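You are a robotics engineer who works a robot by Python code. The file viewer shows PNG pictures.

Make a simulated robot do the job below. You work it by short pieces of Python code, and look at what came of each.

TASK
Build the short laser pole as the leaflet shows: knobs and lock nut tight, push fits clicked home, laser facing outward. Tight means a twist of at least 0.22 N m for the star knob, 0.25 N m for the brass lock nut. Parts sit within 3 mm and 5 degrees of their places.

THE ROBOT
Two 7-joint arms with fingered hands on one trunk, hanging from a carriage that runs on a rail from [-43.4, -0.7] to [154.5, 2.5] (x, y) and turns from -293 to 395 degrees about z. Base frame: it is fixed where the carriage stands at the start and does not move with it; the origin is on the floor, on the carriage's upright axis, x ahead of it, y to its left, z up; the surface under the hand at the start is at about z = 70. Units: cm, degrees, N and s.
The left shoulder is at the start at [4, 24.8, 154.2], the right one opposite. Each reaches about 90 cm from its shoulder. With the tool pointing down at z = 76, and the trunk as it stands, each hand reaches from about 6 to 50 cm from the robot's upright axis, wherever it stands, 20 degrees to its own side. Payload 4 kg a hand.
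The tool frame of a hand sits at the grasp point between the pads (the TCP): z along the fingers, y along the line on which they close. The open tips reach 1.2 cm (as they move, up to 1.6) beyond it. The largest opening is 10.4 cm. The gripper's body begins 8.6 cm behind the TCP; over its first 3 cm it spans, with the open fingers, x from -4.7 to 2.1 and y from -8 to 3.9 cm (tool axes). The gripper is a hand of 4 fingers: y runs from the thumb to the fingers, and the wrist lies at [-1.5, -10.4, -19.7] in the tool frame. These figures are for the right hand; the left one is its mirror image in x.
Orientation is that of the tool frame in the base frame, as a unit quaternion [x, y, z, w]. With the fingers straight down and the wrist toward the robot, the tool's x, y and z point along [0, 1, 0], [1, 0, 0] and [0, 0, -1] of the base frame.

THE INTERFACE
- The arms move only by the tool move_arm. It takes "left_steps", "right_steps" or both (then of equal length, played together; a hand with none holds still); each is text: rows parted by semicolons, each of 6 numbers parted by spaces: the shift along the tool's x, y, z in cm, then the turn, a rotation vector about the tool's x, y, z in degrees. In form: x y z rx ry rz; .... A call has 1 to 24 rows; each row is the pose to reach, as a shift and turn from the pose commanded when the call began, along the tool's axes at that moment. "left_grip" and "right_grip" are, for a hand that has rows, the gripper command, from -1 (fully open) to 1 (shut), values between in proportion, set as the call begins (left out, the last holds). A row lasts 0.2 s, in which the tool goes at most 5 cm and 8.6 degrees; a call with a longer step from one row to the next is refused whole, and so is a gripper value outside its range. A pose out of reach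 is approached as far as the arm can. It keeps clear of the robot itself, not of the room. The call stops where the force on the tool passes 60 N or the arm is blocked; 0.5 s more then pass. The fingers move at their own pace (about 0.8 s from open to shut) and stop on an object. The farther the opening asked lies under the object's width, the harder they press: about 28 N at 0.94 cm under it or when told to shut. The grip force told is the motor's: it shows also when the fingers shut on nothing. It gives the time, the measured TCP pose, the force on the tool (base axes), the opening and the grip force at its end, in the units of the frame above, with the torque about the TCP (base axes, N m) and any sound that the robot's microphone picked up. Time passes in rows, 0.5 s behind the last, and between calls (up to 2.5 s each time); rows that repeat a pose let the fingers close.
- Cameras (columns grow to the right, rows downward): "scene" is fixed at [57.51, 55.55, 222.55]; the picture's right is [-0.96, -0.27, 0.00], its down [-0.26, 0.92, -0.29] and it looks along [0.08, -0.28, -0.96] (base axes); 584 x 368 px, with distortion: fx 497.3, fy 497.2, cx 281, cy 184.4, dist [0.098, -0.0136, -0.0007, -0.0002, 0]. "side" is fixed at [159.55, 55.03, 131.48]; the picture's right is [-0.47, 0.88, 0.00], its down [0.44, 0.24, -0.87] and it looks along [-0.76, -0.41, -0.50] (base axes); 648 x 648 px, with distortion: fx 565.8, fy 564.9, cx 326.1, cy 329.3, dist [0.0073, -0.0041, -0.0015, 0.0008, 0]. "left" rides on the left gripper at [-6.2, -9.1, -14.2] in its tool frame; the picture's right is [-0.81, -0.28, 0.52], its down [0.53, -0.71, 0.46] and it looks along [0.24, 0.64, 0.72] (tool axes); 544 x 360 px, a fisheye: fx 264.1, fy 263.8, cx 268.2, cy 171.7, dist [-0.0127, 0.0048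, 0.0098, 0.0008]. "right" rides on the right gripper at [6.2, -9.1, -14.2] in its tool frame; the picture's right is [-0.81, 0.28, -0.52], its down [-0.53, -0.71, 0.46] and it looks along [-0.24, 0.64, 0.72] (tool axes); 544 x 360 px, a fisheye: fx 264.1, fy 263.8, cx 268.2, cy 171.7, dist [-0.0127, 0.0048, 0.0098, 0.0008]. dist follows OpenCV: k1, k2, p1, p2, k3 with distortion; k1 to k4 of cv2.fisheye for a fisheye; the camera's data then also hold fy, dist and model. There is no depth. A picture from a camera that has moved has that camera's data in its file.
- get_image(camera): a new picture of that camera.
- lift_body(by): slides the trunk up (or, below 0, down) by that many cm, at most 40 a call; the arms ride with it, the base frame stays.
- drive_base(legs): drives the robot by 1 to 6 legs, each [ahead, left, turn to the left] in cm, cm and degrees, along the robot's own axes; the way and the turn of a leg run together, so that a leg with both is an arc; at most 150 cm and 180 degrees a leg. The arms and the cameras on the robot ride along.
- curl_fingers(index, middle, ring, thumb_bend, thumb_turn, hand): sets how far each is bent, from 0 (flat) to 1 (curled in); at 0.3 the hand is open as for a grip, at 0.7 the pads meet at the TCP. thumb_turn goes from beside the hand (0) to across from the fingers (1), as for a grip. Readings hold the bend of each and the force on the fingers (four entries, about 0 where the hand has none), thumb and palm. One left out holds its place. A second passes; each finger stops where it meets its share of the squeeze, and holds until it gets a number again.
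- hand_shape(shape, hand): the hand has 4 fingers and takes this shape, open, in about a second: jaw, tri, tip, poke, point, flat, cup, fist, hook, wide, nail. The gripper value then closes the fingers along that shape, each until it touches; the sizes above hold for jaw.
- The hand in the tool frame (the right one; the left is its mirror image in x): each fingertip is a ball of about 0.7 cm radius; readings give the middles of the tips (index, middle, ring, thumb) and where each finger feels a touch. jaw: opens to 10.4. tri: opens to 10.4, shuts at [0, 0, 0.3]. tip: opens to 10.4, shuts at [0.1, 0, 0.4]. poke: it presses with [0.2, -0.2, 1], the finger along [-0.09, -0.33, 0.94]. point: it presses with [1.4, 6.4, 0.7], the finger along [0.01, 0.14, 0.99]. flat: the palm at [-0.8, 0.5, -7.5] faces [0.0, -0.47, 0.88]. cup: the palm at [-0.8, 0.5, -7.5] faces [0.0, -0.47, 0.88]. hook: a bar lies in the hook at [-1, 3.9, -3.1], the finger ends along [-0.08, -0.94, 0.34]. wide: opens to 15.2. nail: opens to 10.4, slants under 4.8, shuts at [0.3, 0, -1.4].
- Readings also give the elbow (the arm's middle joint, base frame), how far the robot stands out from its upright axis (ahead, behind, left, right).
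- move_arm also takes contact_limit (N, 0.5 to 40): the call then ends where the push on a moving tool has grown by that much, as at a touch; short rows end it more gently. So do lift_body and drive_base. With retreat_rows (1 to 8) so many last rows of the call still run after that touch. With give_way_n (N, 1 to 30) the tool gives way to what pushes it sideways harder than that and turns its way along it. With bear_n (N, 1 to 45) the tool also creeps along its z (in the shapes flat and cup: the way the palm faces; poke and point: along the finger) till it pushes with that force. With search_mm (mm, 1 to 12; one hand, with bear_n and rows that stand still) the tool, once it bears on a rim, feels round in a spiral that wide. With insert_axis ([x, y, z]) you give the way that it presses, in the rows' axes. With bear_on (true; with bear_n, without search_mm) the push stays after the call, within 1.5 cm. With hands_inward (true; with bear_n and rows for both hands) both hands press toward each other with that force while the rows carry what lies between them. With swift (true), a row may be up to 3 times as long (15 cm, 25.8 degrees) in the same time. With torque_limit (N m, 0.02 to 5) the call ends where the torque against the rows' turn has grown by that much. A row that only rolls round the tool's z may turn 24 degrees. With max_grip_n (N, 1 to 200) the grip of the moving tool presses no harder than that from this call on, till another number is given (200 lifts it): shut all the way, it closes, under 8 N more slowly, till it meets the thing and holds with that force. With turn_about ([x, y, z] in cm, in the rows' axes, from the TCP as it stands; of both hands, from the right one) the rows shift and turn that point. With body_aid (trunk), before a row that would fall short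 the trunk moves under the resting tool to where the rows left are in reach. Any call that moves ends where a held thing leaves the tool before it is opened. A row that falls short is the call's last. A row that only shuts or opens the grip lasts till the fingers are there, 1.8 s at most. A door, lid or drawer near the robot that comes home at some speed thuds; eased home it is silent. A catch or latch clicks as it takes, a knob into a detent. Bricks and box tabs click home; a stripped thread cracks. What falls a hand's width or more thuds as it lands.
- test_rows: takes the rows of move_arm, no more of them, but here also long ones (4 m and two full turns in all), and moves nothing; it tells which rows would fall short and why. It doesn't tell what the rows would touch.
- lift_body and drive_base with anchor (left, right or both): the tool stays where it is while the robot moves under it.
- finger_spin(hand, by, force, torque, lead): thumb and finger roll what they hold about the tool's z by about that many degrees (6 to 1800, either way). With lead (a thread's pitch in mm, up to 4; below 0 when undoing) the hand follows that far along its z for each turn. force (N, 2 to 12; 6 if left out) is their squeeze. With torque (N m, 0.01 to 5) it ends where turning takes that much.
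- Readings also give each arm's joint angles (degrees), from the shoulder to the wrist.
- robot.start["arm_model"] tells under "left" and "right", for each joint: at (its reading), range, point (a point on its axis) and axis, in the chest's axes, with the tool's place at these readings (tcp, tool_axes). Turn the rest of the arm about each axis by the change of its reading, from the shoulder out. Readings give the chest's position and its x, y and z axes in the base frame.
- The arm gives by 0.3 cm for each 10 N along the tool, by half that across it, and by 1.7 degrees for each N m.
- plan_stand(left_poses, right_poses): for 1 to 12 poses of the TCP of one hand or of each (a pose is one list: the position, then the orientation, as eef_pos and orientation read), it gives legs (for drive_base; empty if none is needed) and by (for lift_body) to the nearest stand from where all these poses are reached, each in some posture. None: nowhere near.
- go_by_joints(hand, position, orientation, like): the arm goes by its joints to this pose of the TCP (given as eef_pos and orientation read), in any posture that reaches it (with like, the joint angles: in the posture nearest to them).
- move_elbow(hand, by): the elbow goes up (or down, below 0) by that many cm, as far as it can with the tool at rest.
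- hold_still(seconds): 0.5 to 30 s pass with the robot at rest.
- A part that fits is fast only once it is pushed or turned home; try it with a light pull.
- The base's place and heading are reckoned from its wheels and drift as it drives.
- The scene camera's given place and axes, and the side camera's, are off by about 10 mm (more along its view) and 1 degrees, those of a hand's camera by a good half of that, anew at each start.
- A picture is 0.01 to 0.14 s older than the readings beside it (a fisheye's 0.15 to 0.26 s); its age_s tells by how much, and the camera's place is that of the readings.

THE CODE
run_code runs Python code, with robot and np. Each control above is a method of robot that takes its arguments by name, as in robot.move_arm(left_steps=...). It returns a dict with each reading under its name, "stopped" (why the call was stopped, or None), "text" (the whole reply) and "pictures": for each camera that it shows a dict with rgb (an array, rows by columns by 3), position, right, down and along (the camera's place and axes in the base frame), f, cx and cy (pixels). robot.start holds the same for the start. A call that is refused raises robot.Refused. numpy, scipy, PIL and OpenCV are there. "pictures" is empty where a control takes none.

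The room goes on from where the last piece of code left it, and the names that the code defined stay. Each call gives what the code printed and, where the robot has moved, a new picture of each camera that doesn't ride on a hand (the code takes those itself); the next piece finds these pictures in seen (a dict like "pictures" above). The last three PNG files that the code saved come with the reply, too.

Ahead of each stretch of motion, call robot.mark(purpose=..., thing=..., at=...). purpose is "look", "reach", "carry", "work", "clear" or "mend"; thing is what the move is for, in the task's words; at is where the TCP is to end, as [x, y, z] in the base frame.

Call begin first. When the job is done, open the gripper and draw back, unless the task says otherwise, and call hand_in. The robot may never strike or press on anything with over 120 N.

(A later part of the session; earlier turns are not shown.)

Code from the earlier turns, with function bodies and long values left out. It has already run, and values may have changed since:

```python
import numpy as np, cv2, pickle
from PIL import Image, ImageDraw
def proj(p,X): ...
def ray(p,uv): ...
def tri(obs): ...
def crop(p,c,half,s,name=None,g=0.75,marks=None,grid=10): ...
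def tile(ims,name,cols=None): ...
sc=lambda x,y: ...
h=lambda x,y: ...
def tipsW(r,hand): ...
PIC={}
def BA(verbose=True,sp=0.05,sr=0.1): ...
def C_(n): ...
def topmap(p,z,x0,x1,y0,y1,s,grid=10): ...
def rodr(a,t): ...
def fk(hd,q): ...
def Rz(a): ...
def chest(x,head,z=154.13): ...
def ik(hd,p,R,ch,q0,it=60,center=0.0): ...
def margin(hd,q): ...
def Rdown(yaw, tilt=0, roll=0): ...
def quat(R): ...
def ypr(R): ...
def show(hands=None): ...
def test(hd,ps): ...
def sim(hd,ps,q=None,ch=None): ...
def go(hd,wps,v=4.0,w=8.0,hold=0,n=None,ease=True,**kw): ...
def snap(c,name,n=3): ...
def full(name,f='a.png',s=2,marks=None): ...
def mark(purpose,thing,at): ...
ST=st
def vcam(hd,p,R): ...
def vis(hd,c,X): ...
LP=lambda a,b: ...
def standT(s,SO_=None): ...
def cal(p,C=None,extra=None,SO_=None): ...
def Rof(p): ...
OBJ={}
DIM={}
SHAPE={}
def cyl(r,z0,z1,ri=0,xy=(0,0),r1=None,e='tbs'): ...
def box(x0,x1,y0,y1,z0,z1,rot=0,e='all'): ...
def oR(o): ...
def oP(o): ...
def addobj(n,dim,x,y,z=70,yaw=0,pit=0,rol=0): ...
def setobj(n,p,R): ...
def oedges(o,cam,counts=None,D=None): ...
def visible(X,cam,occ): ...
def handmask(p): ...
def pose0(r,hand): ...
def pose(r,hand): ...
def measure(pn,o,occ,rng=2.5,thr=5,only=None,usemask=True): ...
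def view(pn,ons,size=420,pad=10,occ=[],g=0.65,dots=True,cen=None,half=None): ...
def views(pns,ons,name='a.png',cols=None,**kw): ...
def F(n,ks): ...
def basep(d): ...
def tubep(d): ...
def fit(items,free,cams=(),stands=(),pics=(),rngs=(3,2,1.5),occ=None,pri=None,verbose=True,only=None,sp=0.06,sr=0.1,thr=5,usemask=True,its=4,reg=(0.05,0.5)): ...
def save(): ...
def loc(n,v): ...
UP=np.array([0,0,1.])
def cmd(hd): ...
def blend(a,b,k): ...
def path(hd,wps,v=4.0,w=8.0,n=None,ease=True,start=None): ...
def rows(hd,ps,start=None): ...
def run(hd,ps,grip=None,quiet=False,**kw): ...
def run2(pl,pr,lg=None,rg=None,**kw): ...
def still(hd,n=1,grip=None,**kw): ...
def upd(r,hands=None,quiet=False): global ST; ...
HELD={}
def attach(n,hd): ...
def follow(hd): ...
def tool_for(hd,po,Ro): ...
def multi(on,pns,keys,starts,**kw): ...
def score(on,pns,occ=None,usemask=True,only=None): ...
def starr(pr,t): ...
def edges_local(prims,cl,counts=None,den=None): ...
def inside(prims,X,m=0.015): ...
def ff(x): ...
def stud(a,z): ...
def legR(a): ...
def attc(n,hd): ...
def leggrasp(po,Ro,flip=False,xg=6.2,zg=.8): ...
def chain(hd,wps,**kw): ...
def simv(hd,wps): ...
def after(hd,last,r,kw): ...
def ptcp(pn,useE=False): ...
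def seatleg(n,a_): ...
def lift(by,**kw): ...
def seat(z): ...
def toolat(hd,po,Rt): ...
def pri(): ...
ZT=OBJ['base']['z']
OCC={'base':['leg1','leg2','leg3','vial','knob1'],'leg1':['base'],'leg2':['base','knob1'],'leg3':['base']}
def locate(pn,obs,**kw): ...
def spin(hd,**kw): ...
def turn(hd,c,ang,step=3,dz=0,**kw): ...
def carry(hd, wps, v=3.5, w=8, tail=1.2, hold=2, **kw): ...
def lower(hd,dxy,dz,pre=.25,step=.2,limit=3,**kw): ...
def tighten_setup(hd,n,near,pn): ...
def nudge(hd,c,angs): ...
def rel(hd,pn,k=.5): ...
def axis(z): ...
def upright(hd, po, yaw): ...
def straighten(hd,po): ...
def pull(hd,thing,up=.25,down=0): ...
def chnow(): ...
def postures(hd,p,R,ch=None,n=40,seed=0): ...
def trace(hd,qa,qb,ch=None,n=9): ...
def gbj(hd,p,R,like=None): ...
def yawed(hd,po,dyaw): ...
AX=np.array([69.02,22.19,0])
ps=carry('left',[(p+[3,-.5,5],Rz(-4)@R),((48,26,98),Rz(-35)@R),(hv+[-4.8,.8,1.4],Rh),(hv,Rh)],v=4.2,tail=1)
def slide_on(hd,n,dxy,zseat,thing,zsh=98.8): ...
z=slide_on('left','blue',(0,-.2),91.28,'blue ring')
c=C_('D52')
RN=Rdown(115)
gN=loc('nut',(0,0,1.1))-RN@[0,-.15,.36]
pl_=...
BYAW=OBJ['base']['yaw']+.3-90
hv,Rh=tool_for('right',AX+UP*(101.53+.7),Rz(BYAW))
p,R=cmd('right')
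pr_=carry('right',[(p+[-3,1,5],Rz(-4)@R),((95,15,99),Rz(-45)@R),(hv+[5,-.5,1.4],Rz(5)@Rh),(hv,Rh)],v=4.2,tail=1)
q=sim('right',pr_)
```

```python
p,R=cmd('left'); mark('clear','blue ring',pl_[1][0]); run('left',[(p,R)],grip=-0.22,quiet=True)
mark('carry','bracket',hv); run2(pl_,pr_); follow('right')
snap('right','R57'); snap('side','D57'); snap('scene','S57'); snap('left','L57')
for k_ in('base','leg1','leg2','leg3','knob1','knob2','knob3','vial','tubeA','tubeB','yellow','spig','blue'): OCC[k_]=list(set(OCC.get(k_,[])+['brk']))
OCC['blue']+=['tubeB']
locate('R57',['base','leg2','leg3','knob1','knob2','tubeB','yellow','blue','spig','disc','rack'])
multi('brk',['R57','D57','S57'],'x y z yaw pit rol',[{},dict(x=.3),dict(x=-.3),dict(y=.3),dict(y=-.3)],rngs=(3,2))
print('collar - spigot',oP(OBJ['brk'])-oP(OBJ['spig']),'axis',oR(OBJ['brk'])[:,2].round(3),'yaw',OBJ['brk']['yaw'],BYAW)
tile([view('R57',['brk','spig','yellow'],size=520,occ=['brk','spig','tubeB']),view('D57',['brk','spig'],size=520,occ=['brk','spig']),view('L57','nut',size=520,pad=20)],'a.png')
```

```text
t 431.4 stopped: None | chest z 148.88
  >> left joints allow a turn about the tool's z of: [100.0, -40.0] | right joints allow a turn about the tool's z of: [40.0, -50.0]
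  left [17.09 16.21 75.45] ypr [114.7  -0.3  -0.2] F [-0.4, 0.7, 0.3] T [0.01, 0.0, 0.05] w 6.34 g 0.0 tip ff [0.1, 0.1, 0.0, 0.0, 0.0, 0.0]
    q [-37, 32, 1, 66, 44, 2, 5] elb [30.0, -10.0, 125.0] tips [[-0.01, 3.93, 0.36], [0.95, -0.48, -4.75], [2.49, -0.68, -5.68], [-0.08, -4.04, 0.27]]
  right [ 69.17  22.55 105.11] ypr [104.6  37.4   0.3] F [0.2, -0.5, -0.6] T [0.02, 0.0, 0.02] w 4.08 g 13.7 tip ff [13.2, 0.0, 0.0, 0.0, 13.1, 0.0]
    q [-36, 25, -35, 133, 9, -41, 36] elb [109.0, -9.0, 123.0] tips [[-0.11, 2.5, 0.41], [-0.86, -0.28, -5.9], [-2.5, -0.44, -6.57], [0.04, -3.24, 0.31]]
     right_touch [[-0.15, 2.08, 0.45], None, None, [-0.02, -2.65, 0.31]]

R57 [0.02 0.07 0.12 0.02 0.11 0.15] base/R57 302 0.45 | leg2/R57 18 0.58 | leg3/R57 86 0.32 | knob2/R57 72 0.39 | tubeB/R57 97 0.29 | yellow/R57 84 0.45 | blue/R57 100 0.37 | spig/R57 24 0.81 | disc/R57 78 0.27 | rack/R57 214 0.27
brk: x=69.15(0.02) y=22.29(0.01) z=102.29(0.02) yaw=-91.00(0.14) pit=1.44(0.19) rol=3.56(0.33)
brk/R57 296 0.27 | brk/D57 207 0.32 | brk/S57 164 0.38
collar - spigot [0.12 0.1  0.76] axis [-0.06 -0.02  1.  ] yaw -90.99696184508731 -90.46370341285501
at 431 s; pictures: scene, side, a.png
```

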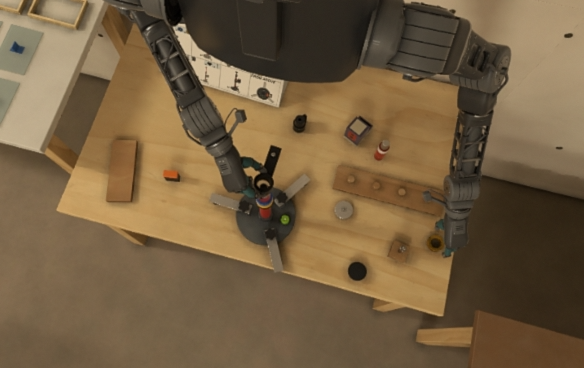

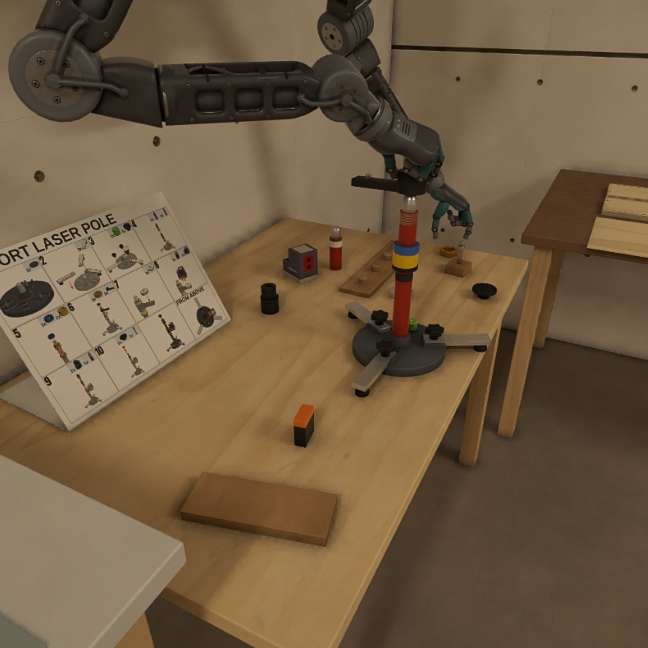

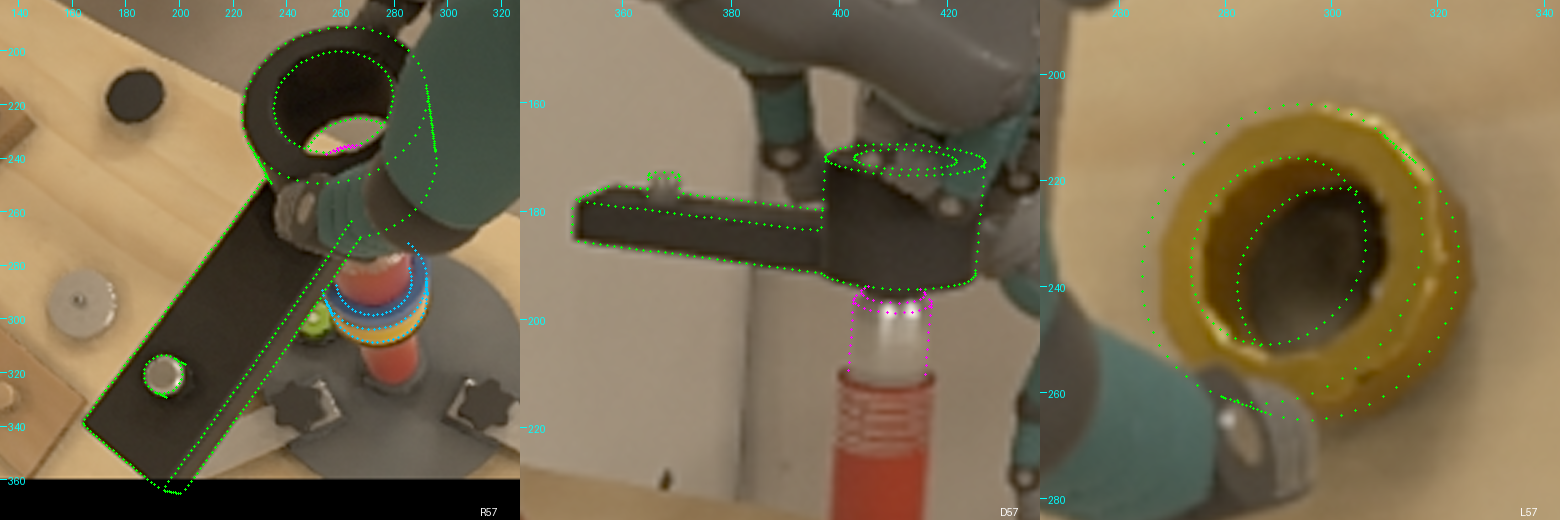

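```python
import glob
import inspect
print(cmd('right')[1].round(3), cmd('right')[0], pose(ST,'right')[0])
print(OBJ['brk'],DIM['brk'] if 'brk' in DIM else OBJ['brk']['dim'])
print(OCC.keys(), OCC.get('brk'),OCC.get('spig'))
snap('right','R58');snap('side','D58');snap('scene','S58')
tile([view('R58',['brk','spig'],size=500),view('D58',['brk','spig'],size=500),view('S58',['brk'],size=500)],'a.png',3)
```

```text
[[-0.77 -0.25 -0.59]
 [-0.2   0.97 -0.15]
 [ 0.61 -0.   -0.8 ]] [ 69.11  22.55 105.16] [ 69.17  22.55 105.11]
{'dim': 'brk', 'x': np.float64(69.14744865326884), 'y': np.float64(22.2926518619188), 'z': np.float64(102.28638597972638), 'yaw': np.float64(-90.99696184508731), 'pit': np.float64(1.441545593050012), 'rol': np.float64(3.5552167857515946)} {'r': 2.4391418565054486, 'h': 3.4394844462469703, 'ri': 1.5693188768177062, 'L': 10.719014427040324, 'w': 2.868706768029434, 'z0': 0.0, 'z1': 1.2818577019291566, 'pr': 0.505049775062553, 'pz': 2.1167212713384282, 'px': 8.176921654451721}
dict_keys(['base', 'leg1', 'leg2', 'leg3', 'clamp', 'vial', 'knob1', 'knob2', 'knob3', 'tubeA', 'tubeB', 'yellow', 'spig', 'blue']) None ['blue', 'brk']
at 431 s; pictures: a.png
```

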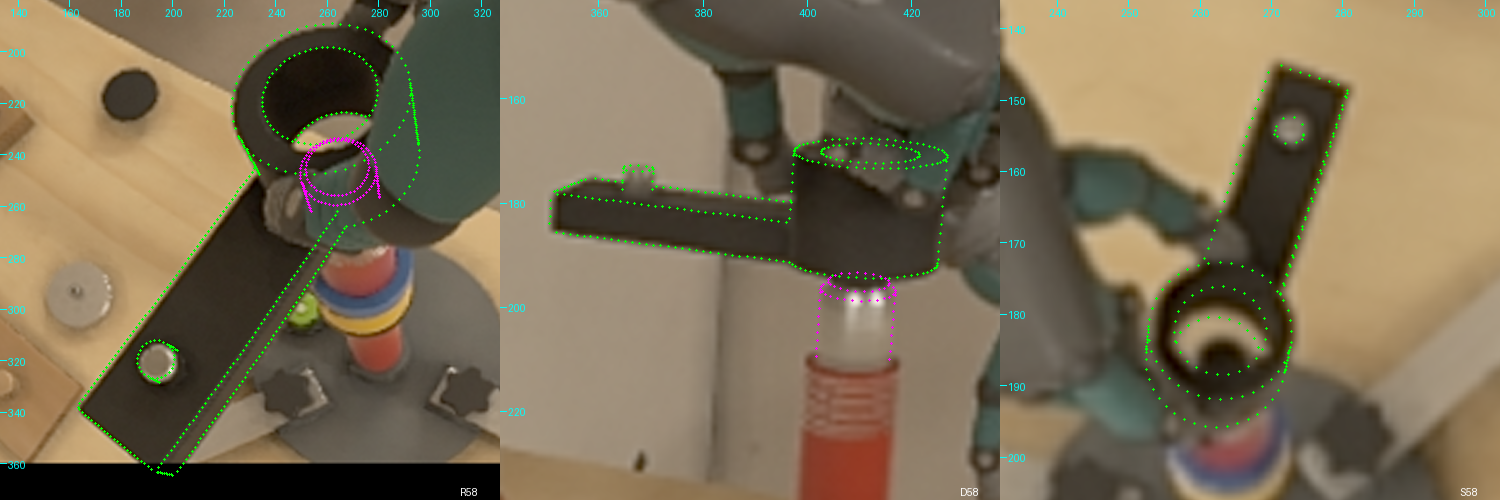

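```python
attc('brk','right')
AX3=np.array([AX[0],AX[1],0.]) ; print(AX, OBJ['spig'])
S=np.array([OBJ['spig']['x'],OBJ['spig']['y'],0.])
BY=-90.6
T=lambda z: tool_for('right',S+UP*z,Rz(BY))
p,R=cmd('right')
ps=[blend((p,R),T(102.1),.5),T(102.1),T(101.7),T(101.2),T(100.6),T(100.0),T(99.5),T(99.25),T(99.25)]
print(ypr(ps[-1][1]),ps[-1][0]); sim('right',ps+[T(z) for z in (97,95,92.6)])
mark('carry','bracket',T(92.8)[0])
r=run('right',ps,contact_limit=3)
follow('right');print(OBJ['brk'])
snap('right','R59');snap('side','D59');snap('scene','S59')
fit([('brk',['R59','D59','S59'])],F('brk','x y z yaw pit rol'))
tile([view('R59',['brk','spig'],size=500),view('D59',['brk','spig'],size=500),view('S59',['brk'],size=500)],'a.png',3)
```

```text
[69.02 22.19  0.  ] {'dim': 'spig', 'x': 69.03, 'y': 22.19, 'z': 101.53, 'yaw': 0, 'pit': 0, 'rol': 0}
[104.75  41.16   0.65] [ 69.17  22.52 102.12]
sim err 0.01 margin 12 elbow ymin -8 [-21.  35. -49. 114.   2. -21.  60.] [113.  -1. 122.]
t 433.6 stopped: None | chest z 148.88
  >> right joints allow a turn about the tool's z of: [40.0, -310.0]
  right [ 69.15  22.76 102.14] ypr [104.6  41.2   1. ] F [0.8, -0.9, -0.2] T [0.01, 0.0, 0.0] w 4.08 g 13.8 tip ff [13.4, 0.0, 0.0, 0.0, 13.5, 0.1]
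    q [-34, 28, -35, 126, 16, -33, 35] elb [110.0, -8.0, 123.0] tips [[-0.11, 2.5, 0.41], [-0.86, -0.28, -5.9], [-2.5, -0.44, -6.57], [-0.09, -3.16, 0.23]]
     right_touch [[-0.1, 2.13, 0.44], None, None, [-0.16, -2.69, 0.2]]
    off target [-0.02  0.24  0.02]
{'dim': 'brk', 'x': np.float64(69.01343132030746), 'y': np.float64(22.419927449860605), 'z': np.float64(99.27621400769438), 'yaw': np.float64(-90.50964555362701), 'pit': np.float64(-0.28241891960460336), 'rol': np.float64(0.02544130511250542)}
brk: x=69.00(0.02) y=22.32(0.01) z=99.28(0.02) yaw=-90.10(0.15) pit=1.19(0.21) rol=2.01(0.35)
brk/R59 299 0.27 | brk/D59 181 0.26 | brk/S59 162 0.45
at 434 s; pictures: scene, side, a.png
```

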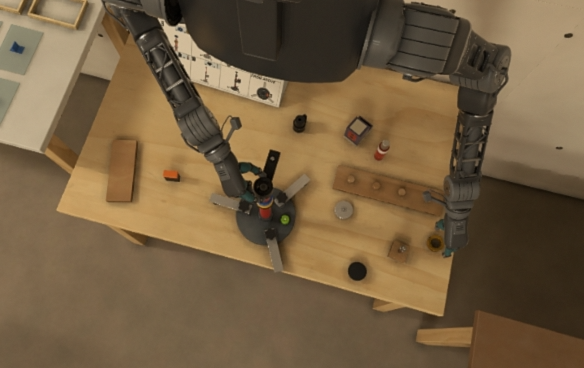

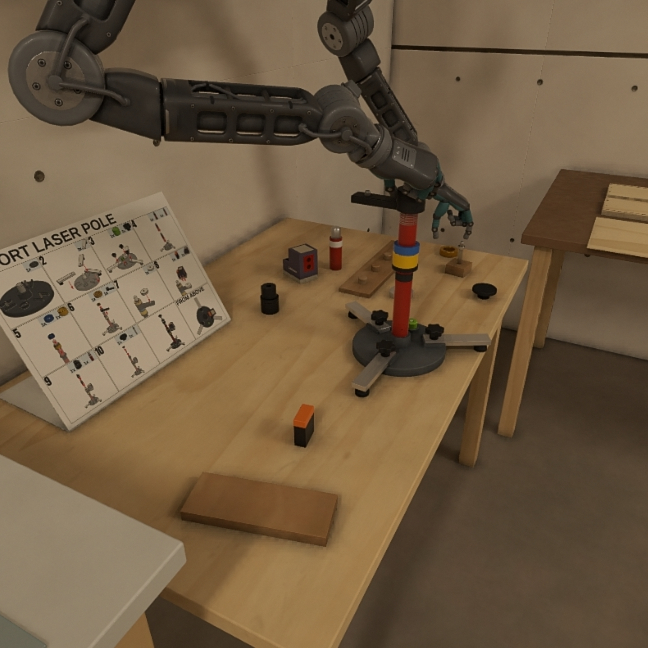

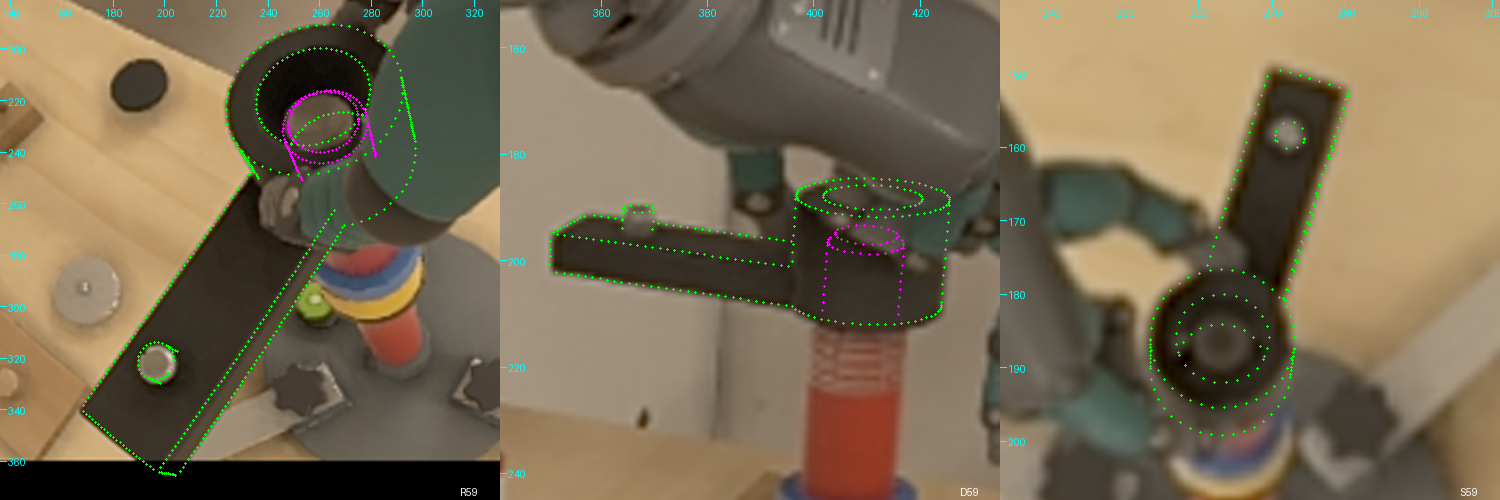

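```python
z=slide_on('right','brk',(0.03,-0.12),92.8,'bracket')
```

```text
t 438.6 stopped: stopped in row 18 (right hand): the force on the tool changed by as much as was asked; the commanded pose now lies on the row's line, as far along as the tool got | chest z 148.88
  >> right joints allow a turn about the tool's z of: [40.0, -300.0] | stopped in row 18 (right hand): the force on the tool changed by as much as was asked; the commanded pose now lies on the row's line, as far along as the tool got
  right [69.17 22.63 95.85] ypr [104.6  41.3   1. ] F [0.4, -0.6, 0.5] T [-0.02, -0.02, -0.02] w 4.09 g 13.9 tip ff [13.7, 0.1, 0.0, 0.0, 13.9, 0.1]
    q [-30, 27, -38, 114, 19, -24, 33] elb [110.0, -6.0, 121.0] tips [[-0.11, 2.5, 0.41], [-0.86, -0.28, -5.9], [-2.5, -0.44, -6.57], [-0.02, -3.22, 0.3]]
     right_touch [[-0.07, 2.04, 0.39], None, None, [0.01, -2.76, 0.33]]
    off target [-0.02  0.14  0.51]
bottom at 92.99358349757897
at 439 s; pictures: scene, side
```

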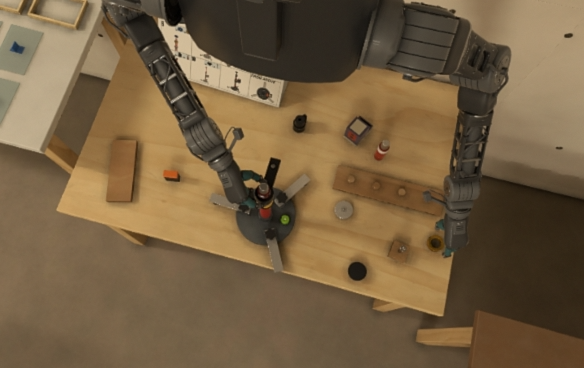

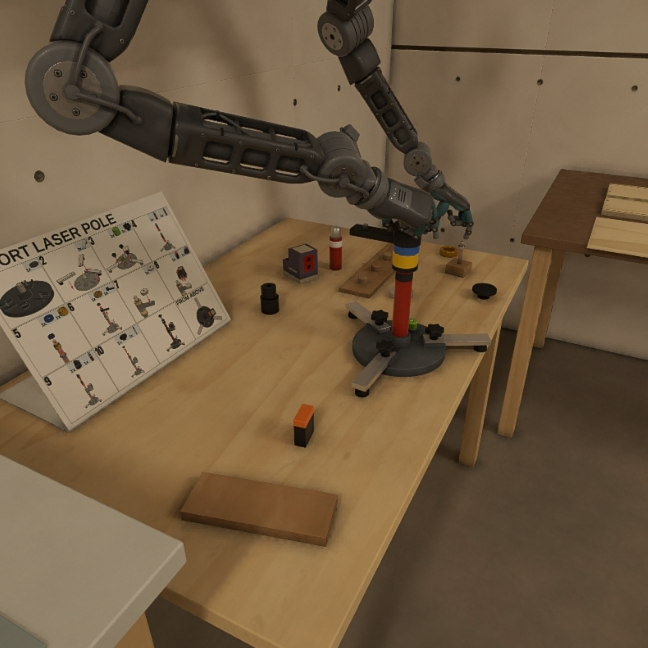

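```python
OBJ['brk'].update(x=69.02,y=22.19,z=92.9,pit=0,rol=0,yaw=-90.3)
snap('right','R60');snap('side','D60');snap('scene','S60');snap('left','L60')
fit([('brk',['R60','D60','S60'])],F('brk','x y z yaw pit rol'),occ={'brk':['spig','tubeB']})
fit([('nut',['L60','L57'])],F('nut','x y')+F('@nut','r ri h'))
tile([view('R60',['brk','blue'],size=500),view('D60',['brk','blue'],size=500),view('S60',['brk'],size=500),view('L60',['nut'],size=500,pad=25),view('L60',['nut'],size=500,pad=25,dots=False),view('D60',['nut'],size=500)],'a.png',3)
```

```text
brk: x=68.99(0.02) y=22.20(0.01) z=92.93(0.03) yaw=-90.37(0.16) pit=0.39(0.22) rol=-0.52(0.34)
brk/R60 262 0.29 | brk/D60 157 0.21 | brk/S60 131 0.37
nut: x=17.32(0.02) y=15.91(0.01)
@nut: r=2.34(0.01) ri=1.57(0.01) h=1.53(0.04)
nut/L60 162 0.47 | nut/L57 164 0.37
at 439 s; pictures: a.png
```

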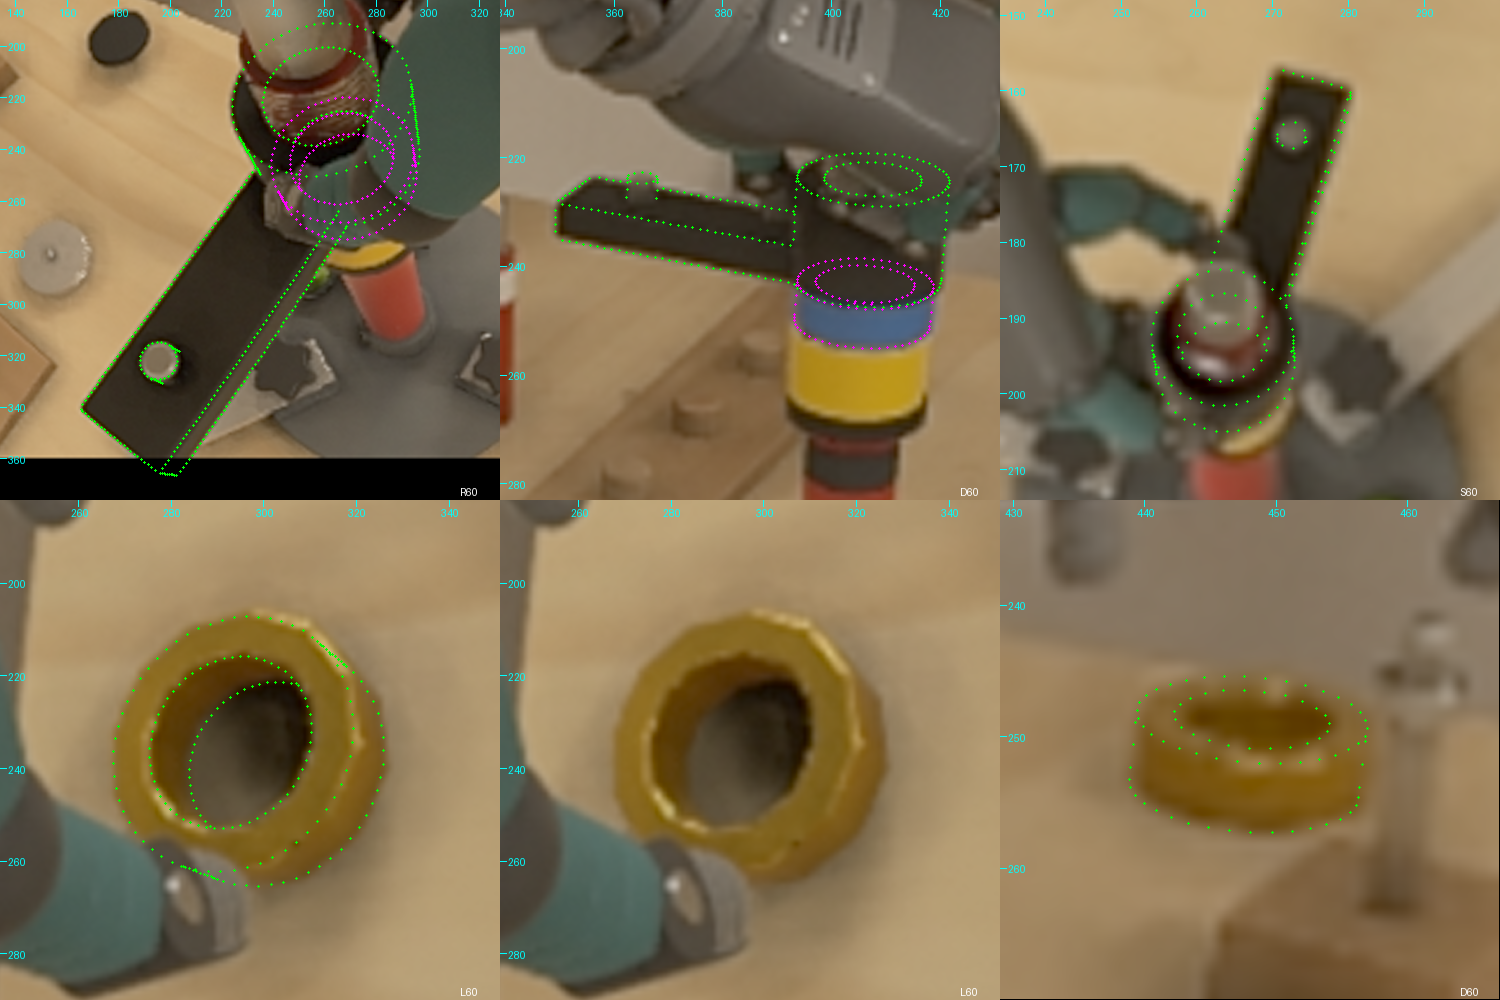

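```python
OBJ['brk'].update(x=69.01,y=22.19,pit=0,rol=0)
HELD.pop('right',None)
mark('reach','brass lock nut',loc('nut',(0,0,1.3)))
r=upd(robot.hand_shape(shape='tri',hand='left'),'left')
print(r['text'])
snap('left','L61')
full(PIC['L61']) if False else None
from PIL import Image
Image.fromarray(PIC['L61']['rgb'].astype('uint8')).resize((1088,720),Image.LANCZOS).save('a.png')
for yaw in range(120,-181,-20):
    ps_=postures('left',AX+UP*97.6,Rdown(yaw),n=14)
    print(yaw,[(o[0].round(0).astype(int).tolist(),round(o[1])) for o in ps_[:2]])
```

```text
t 439.5 stopped: None | chest z 148.88
  left [17.08 16.25 75.47] ypr [114.7  -0.3  -0.2] F [-0.1, 0.1, 1.0] T [0.03, 0.02, -0.03] w 9.36 g 0.1 tri ff [0.0, 0.0, 0.0, 0.0, 0.0, 0.1]
    q [-37, 32, 1, 66, 44, 2, 5] elb [30.0, -10.0, 125.0] tips [[-0.8, 5.79, 0.32], [0.81, 5.53, 0.46], [2.49, -0.68, -5.68], [0.01, -5.94, 0.16]]
t: 439.5
left_eef_pos: [17.08, 16.25, 75.47]
left_orientation: [-0.214, 0.977, 0.002, 0.002]
left_ft_force: [-0.1, 0.1, 1.0]
left_torque: [0.03, 0.02, -0.03]
left_grip_width: 9.36
left_grasp_force: 0.1
left_shape: tri
left_bend: [0.32, 0.33, 0.95, 0.35, 0.98]
left_finger forces: [0.0, 0.0, 0.0, 0.0, 0.0, 0.1]
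left_fingertips: [[-0.8, 5.79, 0.32], [0.81, 5.53, 0.46], [2.49, -0.68, -5.68], [0.01, -5.94, 0.16]]
left_joint angles: [-36.6, 32.2, 0.6, 66.2, 44.0, 1.7, 4.8]
left_elbow: [30.06, -9.98, 124.97]
right_eef_pos: [69.17, 22.62, 95.85]
right_orientation: [-0.122, 0.928, -0.053, -0.348]
right_ft_force: [-0.1, -0.3, 1.1]
right_torque: [0.0, -0.01, 0.01]
right_grip_width: 4.09
right_grasp_force: 14.3
right_shape: tip
right_bend: [0.56, 1.0, 1.0, 0.54, 1.0]
right_finger forces: [13.8, 0.0, 0.0, 0.0, 13.8, 0.1]
right_fingertips: [[-0.11, 2.5, 0.41], [-0.86, -0.28, -5.9], [-2.5, -0.44, -6.57], [-0.02, -3.22, 0.3]]
right_touch: [[-0.18, 2.13, 0.41], -, -, [0.04, -2.72, 0.27]]
right_joint angles: [-29.7, 27.1, -38.1, 114.4, 19.2, -24.1, 33.0]
right_elbow: [109.88, -6.1, 121.46]
trunk travel left (down, up): [-61.1, 15.2]
robot x, y, heading: [71.56, 0.92, 92.0]
stands out: [27.3, 17.8, 59.5, 45.7]
chest position: [71.77, 1.18, 148.88]
chest axes: [[-0.0336, 0.9994, 0.0], [-0.9994, -0.0336, -0.0001], [-0.0001, 0.0, 1.0]]
120 [([-27, 9, -55, 115, -54, -86, 82], 29), ([-31, 5, -52, 115, 123, 82, -101], 28)]
100 [([-23, 19, -59, 119, -45, -78, 71], 25), ([-25, 17, -57, 119, 134, 77, -111], 25)]
80 [([-16, 28, -63, 123, -33, -70, 59], 21), ([-12, 30, -66, 123, 148, 72, -117], 16)]
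60 [([-9, 36, -66, 125, -20, -61, 45], 19), ([8, 40, -82, 126, 162, 65, -121], 2)]
40 [([-2, 41, -67, 126, -2, -52, 25], 18)]
20 [([4, 43, -67, 124, 20, -48, -2], 20), ([-31, 15, -30, 124, -158, 62, 135], 6)]
0 [([11, 42, -69, 121, 42, -50, -29], 23), ([-11, 31, -45, 121, -141, 63, 134], 23)]
-20 [([24, 41, -77, 116, 59, -54, -49], 28), ([12, 38, -65, 116, -124, 62, 126], 28)]
-40 [([26, 35, -76, 111, 68, -67, -69], 33), ([30, 36, -81, 111, -110, 64, 112], 33)]
-60 [([34, 30, -83, 106, 75, -75, -84], 38), ([43, 31, -93, 106, -99, 68, 98], 38)]
-80 [([51, 24, -101, 101, -93, 74, 84], 41), ([41, 25, -90, 101, 79, -83, -97], 32)]
-100 [([56, 16, -107, 98, -91, 80, 71], 35), ([47, 18, -97, 98, 82, -89, -109], 26)]
-120 [([60, 9, -113, 96, -91, 86, 59], 29), ([52, 12, -105, 95, 82, -94, -121], 21)]
-140 [([63, 3, -118, 95, -93, 90, 48], 25), ([57, 6, -111, 95, 80, -97, -133], 18)]
-160 [([65, -2, -123, 97, -98, 94, 37], 21), ([60, 1, -118, 97, 77, -99, -144], 16)]
-180 [([67, -6, -127, 100, -105, 96, 26], 17), ([64, -4, -125, 100, 72, -99, -155], 16)]
at 440 s; pictures: scene, side, a.png
```

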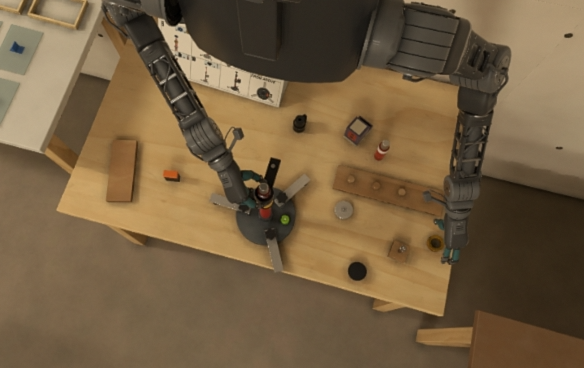

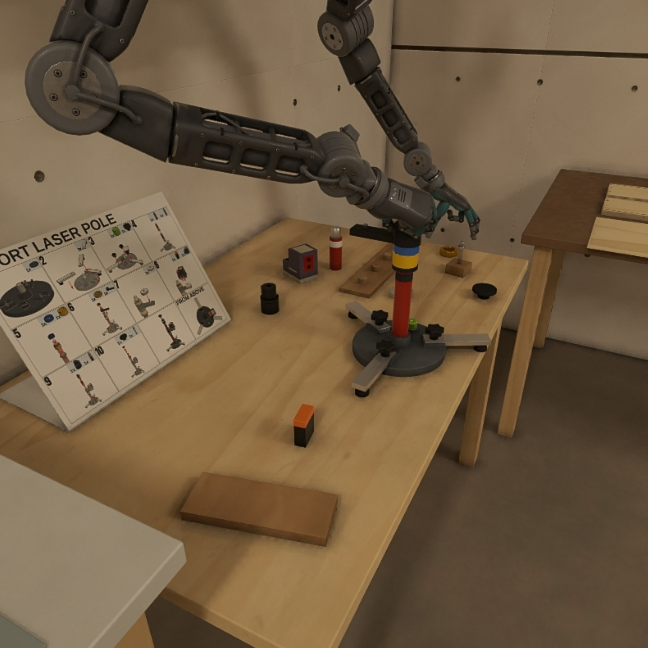

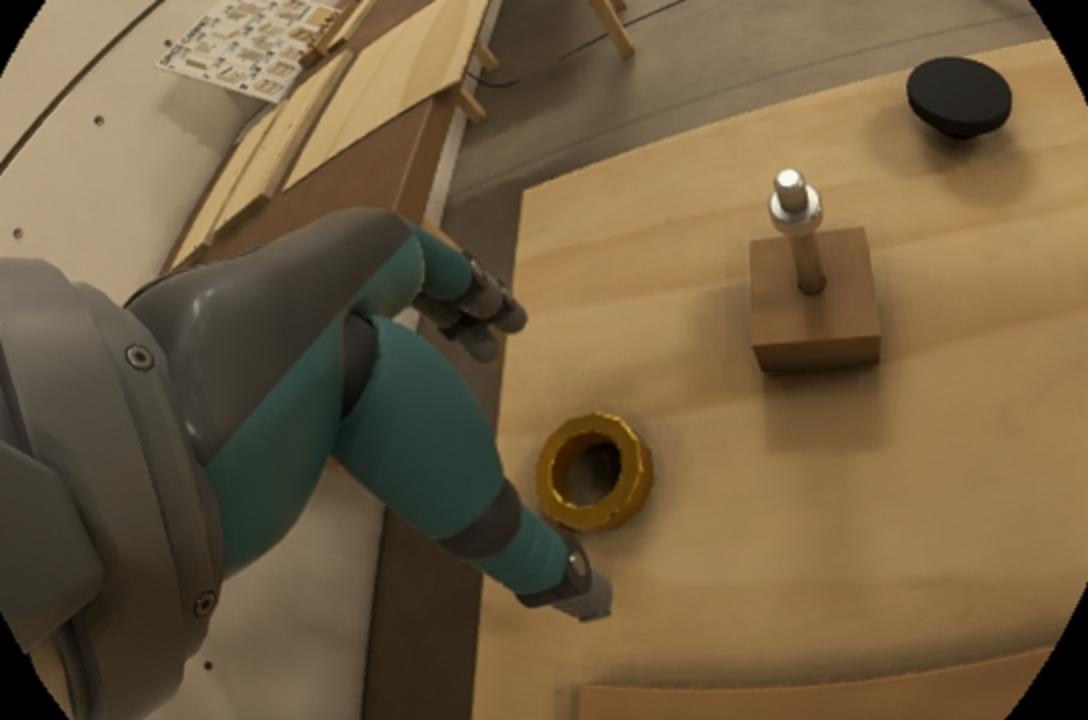

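```python
P0=np.array([48,-13,73.])
cand=[]
for n,p in PIC.items():
    try:
        c=C_(n); uv=proj(c,P0)[0]; d=(P0-c['position']); 
        H,W=p['rgb'].shape[:2]
        if d@c['along']>0 and 25<uv[0]<W-25 and 25<uv[1]<H-25 and p['cam'] in('left','right'): cand.append((round(float(np.linalg.norm(d))),n,uv.round().tolist()))
    except Exception as e: pass
cand.sort(); print(cand[:20])
ims=[]
for d,n,uv in cand[:6]:
    hf=int(264*7/d); ims.append(crop(PIC[n],np.array(uv),hf,400/(2*hf),g=.65,grid=20)); ImageDraw.Draw(ims[-1]).text((360,385),n,fill=(255,255,255))
snap('side','D61');snap('scene','S61')
for n in ['D61','S61']:
    uv=proj(C_(n),P0)[0]; ims.append(crop(PIC[n],uv,26,400/52,g=.65,grid=10))
tile(ims,'a.png',4)
```

```text
[(30, 'R39', [113.0, 140.0]), (30, 'R42', [113.0, 140.0]), (32, 'R21', [88.0, 41.0]), (32, 'R38', [109.0, 159.0]), (41, 'R0', [143.0, 312.0]), (58, 'R2', [366.0, 139.0]), (58, 'R3', [332.0, 29.0]), (58, 'R4', [332.0, 29.0]), (61, 'R11', [443.0, 166.0]), (62, 'R10', [432.0, 164.0]), (80, 'R13', [505.0, 295.0]), (81, 'R12', [494.0, 298.0]), (86, 'R54', [341.0, 37.0]), (87, 'R46', [339.0, 48.0])]
at 440 s; pictures: a.png
```

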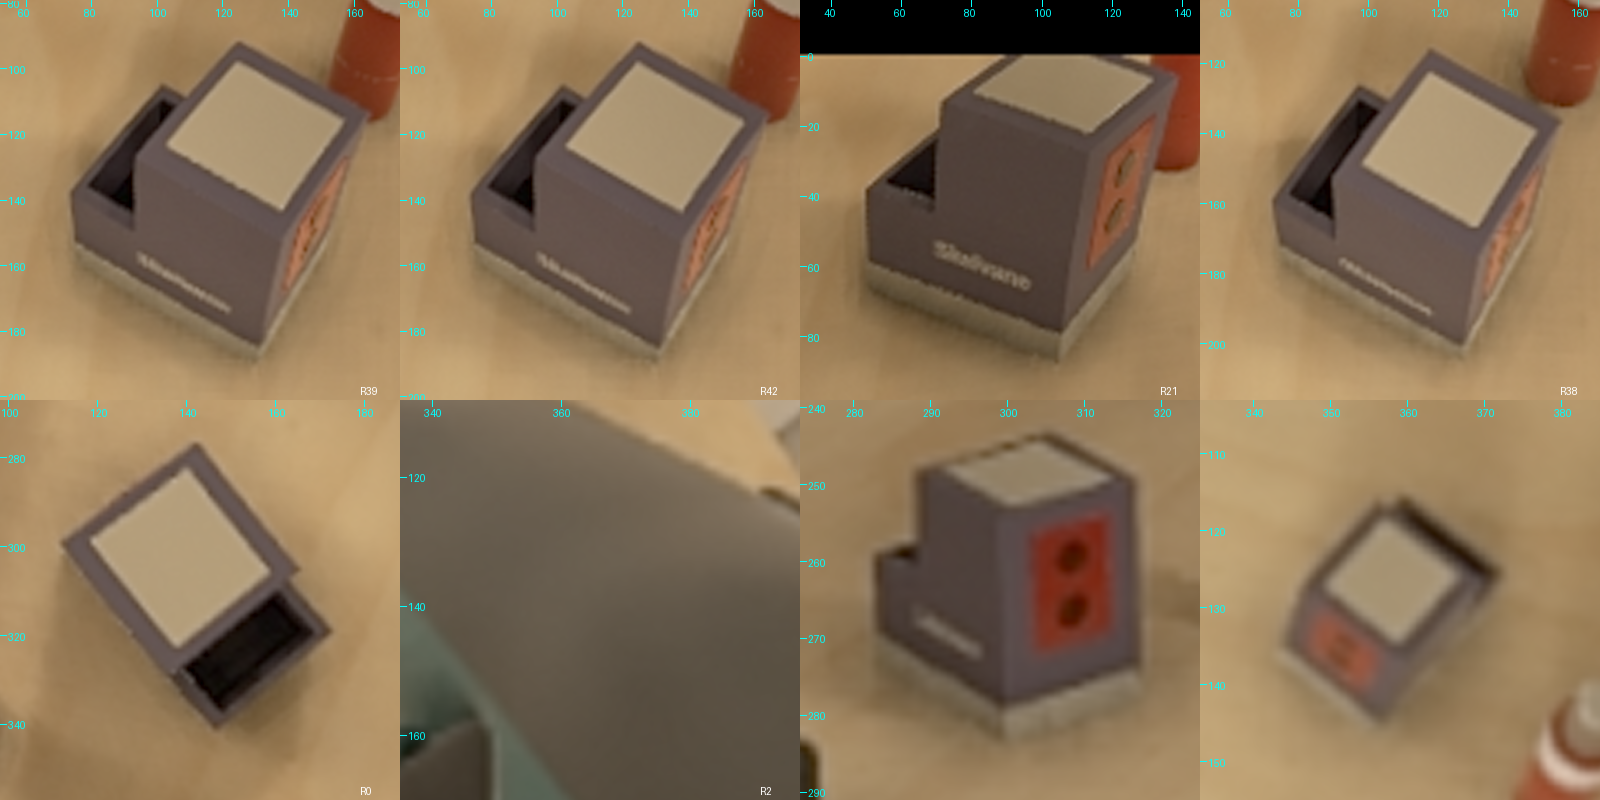

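```python
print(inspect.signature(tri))
def tri2(obs):
    from scipy.optimize import least_squares
    f=lambda X: np.concatenate([proj(C_(n),X)[0]-np.array(uv) for n,uv in obs])
    s=least_squares(f,np.array([55,5,80.])); return s.x, np.abs(s.fun).max()
for nm,o in dict(tfl=[('R39',(166,114)),('D61',(317,249))],tfr=[('R39',(138,153)),('D61',(299,253))],trr=[('R39',(94,127)),('D61',(288,248))],trl=[('R39',(125,92)),('D61',(305,243))],bfr=[('R39',(131,191)),('D61',(299,283))],brr=[('R39',(75,161)),('D61',(283,273))],prr=[('R39',(74,137)),('D61',(283,259))]).items(): print(nm,*tri2(o))
print(SHAPE['brk'](DIM['brk'])); print(SHAPE['batt'](DIM['batt']), OBJ['batt'])
```

```text
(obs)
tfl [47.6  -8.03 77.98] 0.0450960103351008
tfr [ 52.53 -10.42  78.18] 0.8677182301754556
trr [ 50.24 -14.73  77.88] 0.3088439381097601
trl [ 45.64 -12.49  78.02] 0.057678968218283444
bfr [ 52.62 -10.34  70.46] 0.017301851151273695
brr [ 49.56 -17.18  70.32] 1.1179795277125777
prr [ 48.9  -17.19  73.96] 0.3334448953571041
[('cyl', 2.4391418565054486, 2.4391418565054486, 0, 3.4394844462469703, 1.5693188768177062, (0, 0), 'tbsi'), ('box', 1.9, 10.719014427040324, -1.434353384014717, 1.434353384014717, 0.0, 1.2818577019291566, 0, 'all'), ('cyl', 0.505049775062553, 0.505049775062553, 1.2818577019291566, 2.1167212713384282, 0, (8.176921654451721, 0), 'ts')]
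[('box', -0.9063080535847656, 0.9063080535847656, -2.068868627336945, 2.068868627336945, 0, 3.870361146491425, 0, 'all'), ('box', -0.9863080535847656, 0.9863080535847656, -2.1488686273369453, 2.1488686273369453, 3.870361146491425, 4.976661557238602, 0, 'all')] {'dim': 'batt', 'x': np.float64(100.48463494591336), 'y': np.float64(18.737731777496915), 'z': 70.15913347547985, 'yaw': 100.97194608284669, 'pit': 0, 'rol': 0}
at 440 s; pictures: none, as the robot has not moved
```

```python
DIM['laser']=dict(a=2.5,w=2.65,H=7.8,zb=1.2,b=5.0,h=3.9,t=.4,tw=.45)
# origin: middle of the tall body's footprint; x toward the red window
SHAPE['laser']=lambda d:[box(-d['a'],d['a'],-d['w'],d['w'],d['zb'],d['H']),box(-d['b'],d['a'],-d['w'],d['w'],0,d['zb']),
   box(-d['b'],-d['b']+d['t'],-d['w'],d['w'],d['zb'],d['h']),box(-d['b'],-d['a'],-d['w'],-d['w']+d['tw'],d['zb'],d['h']),box(-d['b'],-d['a'],d['w']-d['tw'],d['w'],d['zb'],d['h'])]
addobj('laser','laser',49.0,-11.4,ZT,64)
pl=['R39','R21','R38','R0','D61','S61']
fit([('laser',pl)],F('laser','x y yaw')+F('@laser','a w H b h zb'),pics=['R39','R21','R38','R0'],rngs=(4,3,2))
fit([('laser',pl)],F('laser','x y yaw')+F('@laser','a w H b h zb t tw'),pics=['R39','R21','R38','R0'],rngs=(2,1.5))
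tile([view(n,'laser',size=450) for n in pl],'a.png',3)
```

```text
laser: x=48.82(0.02) y=-11.49(0.02) yaw=64.84(0.09)
@laser: a=2.43(0.01) w=2.66(0.01) H=7.80(0.02) b=5.11(0.01) h=4.04(0.03) zb=1.18(0.02)
R39 [-0.01  0.02  0.   -0.02  0.05 -0.02] R21 [-0.03  0.02  0.04  0.06  0.06 -0.01] R38 [ 0.01  0.11  0.01  0.08  0.03 -0.03] R0 [ 0.02 -0.04 -0.03 -0.08 -0.08 -0.03] laser/R39 555 0.17 | laser/R21 470 0.17 | laser/R38 534 0.15 | laser/R0 386 0.15 | laser/D61 257 0.24 | laser/S61 209 0.31
laser: x=48.83(0.03) y=-11.49(0.02) yaw=64.89(0.09)
@laser: a=2.44(0.01) w=2.68(0.01) H=7.77(0.02) b=5.09(0.01) h=3.99(0.03) zb=1.18(0.02) t=0.33(0.01) tw=0.56(0.02)
R39 [-0.01  0.03 -0.   -0.02  0.03 -0.02] R21 [-0.03  0.02  0.02  0.05  0.05 -0.02] R38 [ 0.01  0.11  0.01  0.09  0.01 -0.03] R0 [ 0.02 -0.04 -0.01 -0.08 -0.06 -0.03] laser/R39 550 0.13 | laser/R21 458 0.14 | laser/R38 528 0.12 | laser/R0 388 0.12 | laser/D61 253 0.23 | laser/S61 206 0.30
at 440 s; pictures: a.png
```

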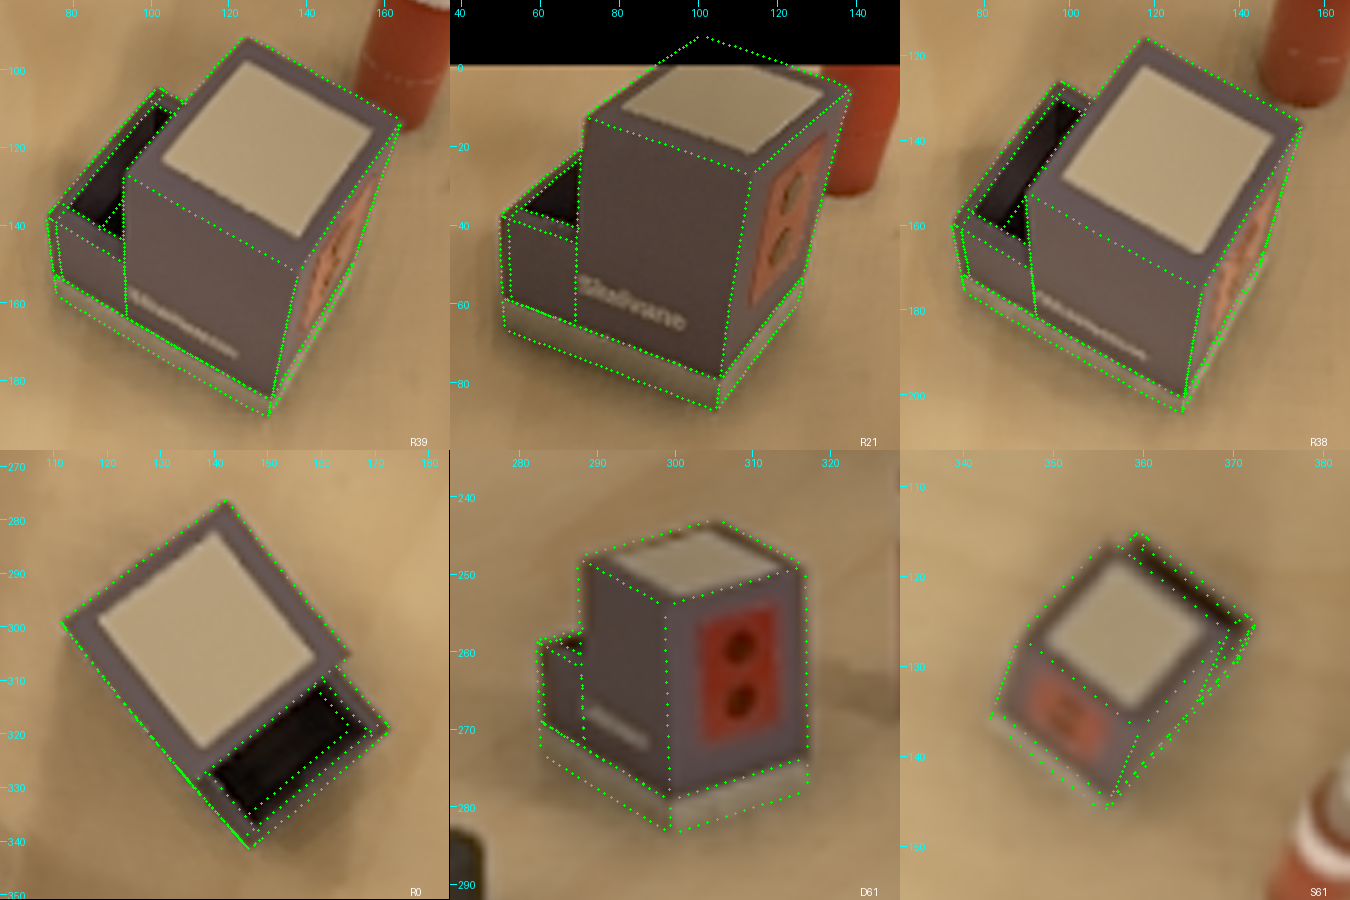

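```python
RN=Rdown(115); gN=loc('nut',(0,0,0.98))-RN@np.array([0,-.15,.36]); print(gN,OBJ['nut'])
p,R=cmd('right'); RB=Rdown(191); hB=loc('batt',(0,0,4.98))+UP*4.5
wr=[(p-R[:,2]*3.5+np.array([1.,0,0]),R),(np.array([80,23,101.]),Rdown(118,30)),(np.array([95,20,90.]),Rdown(170,8)),(hB,RB)]
pr=[(p,R)]*2+path('right',wr,v=4,w=8)+[(hB,RB)]
print(len(pr)); sim('right',pr); test('right',pr)
pl_=path('left',[(gN+UP*1.2,RN),(gN,RN)],v=.8)
print(len(pl_))
```

```text
[17.25 16.05 71.5 ] {'dim': 'nut', 'x': np.float64(17.318339420094933), 'y': np.float64(15.914038160478166), 'z': 70.16039630256815, 'yaw': 0, 'pit': 0, 'rol': 0}
18
sim err 0.01 margin 14 elbow ymin -6 [  -5.   57.  -58.   85.  103.  -34. -114.] [122.   7. 129.]
test: every row is in reach
right fingertips at the last pose, as now bent (base frame): [[98.1, 18.3, 79.3], [100.6, 19.6, 85.6], [100.4, 21.2, 86.3], [103.7, 19.3, 79.4]]
7
at 440 s; pictures: scene, side
```

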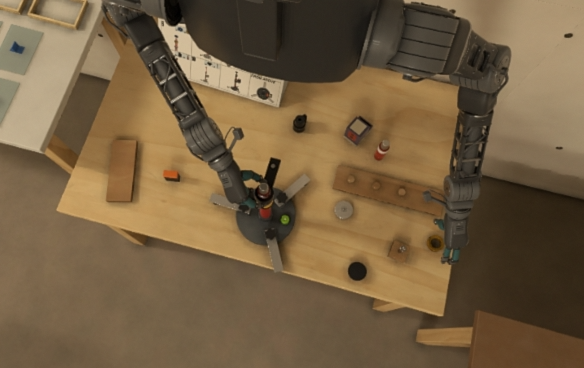

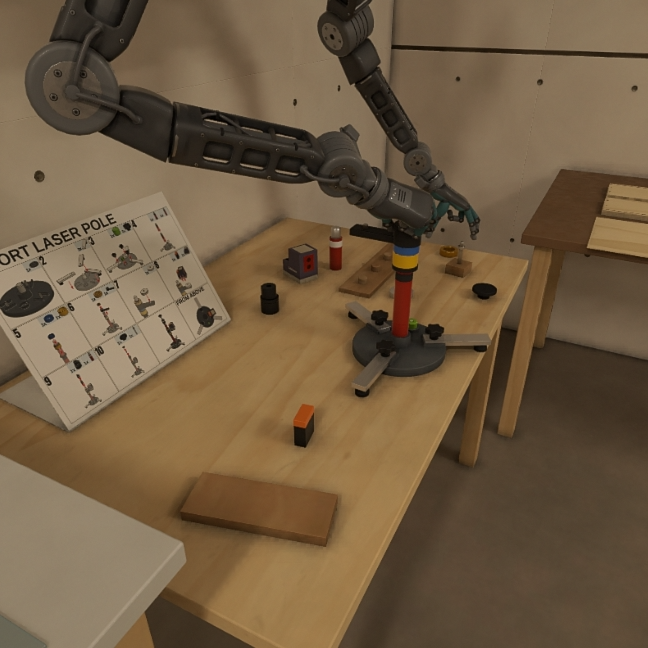

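```python
mark('clear','bracket',hB)
N=len(pr); pl_=path('left',[(gN+UP*1.2,RN),(gN,RN)],n=N-3)
r=run2(pl_,pr,lg=-.4,rg=-.3)
snap('left','L62'); snap('right','R62')
print('left off',pose(ST,'left')[0]-gN)
locate('L62',['nut'])
x,R=ptcp('L62',True); print('nut in tool',R.T@(loc('nut',(0,0,.98))-x))
tile([view('L62',['nut'],size=500,pad=45),view('R62',['batt'],size=500,pad=45)],'a.png',2)
```

```text
t 443.7 stopped: None | chest z 148.89
  >> left joints allow a turn about the tool's z of: [50.0, -90.0] | right joints allow a turn about the tool's z of: [160.0, -200.0]
  left [17.4  15.99 71.35] ypr [114.7  -0.3  -0.2] F [-0.2, 0.4, -0.8] T [0.0, 0.01, -0.03] w 6.95 g 0.0 tri ff [0.0, 0.0, 0.0, 0.0, 0.0, 0.0]
    q [-26, 34, -13, 51, 44, 10, 11] elb [30.0, -6.0, 123.0] tips [[-0.8, 4.29, 0.35], [0.89, 4.31, 0.4], [2.52, -0.67, -5.47], [-0.02, -4.39, 0.31]]
  right [100.72  18.38  79.76] ypr [191.   -0.3  -0.1] F [-0.2, 0.4, -0.2] T [0.0, 0.04, -0.02] w 7.04 g 0.1 tip ff [0.0, 0.0, 0.1, 0.1, 0.0, 0.0]
    q [-2, 58, -63, 86, 107, -32, -116] elb [123.0, 7.0, 129.0] tips [[0.0, 4.12, 0.42], [-0.88, -0.43, -4.82], [-2.49, -0.78, -5.56], [-0.04, -4.16, 0.28]]
left off [ 0.15 -0.06 -0.15]

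L62 [-0.01  0.01 -0.   -0.01  0.    0.  ] nut/L62 141 0.45
nut in tool [ 0.05 -0.16  0.24]
at 444 s; pictures: scene, side, a.png
```

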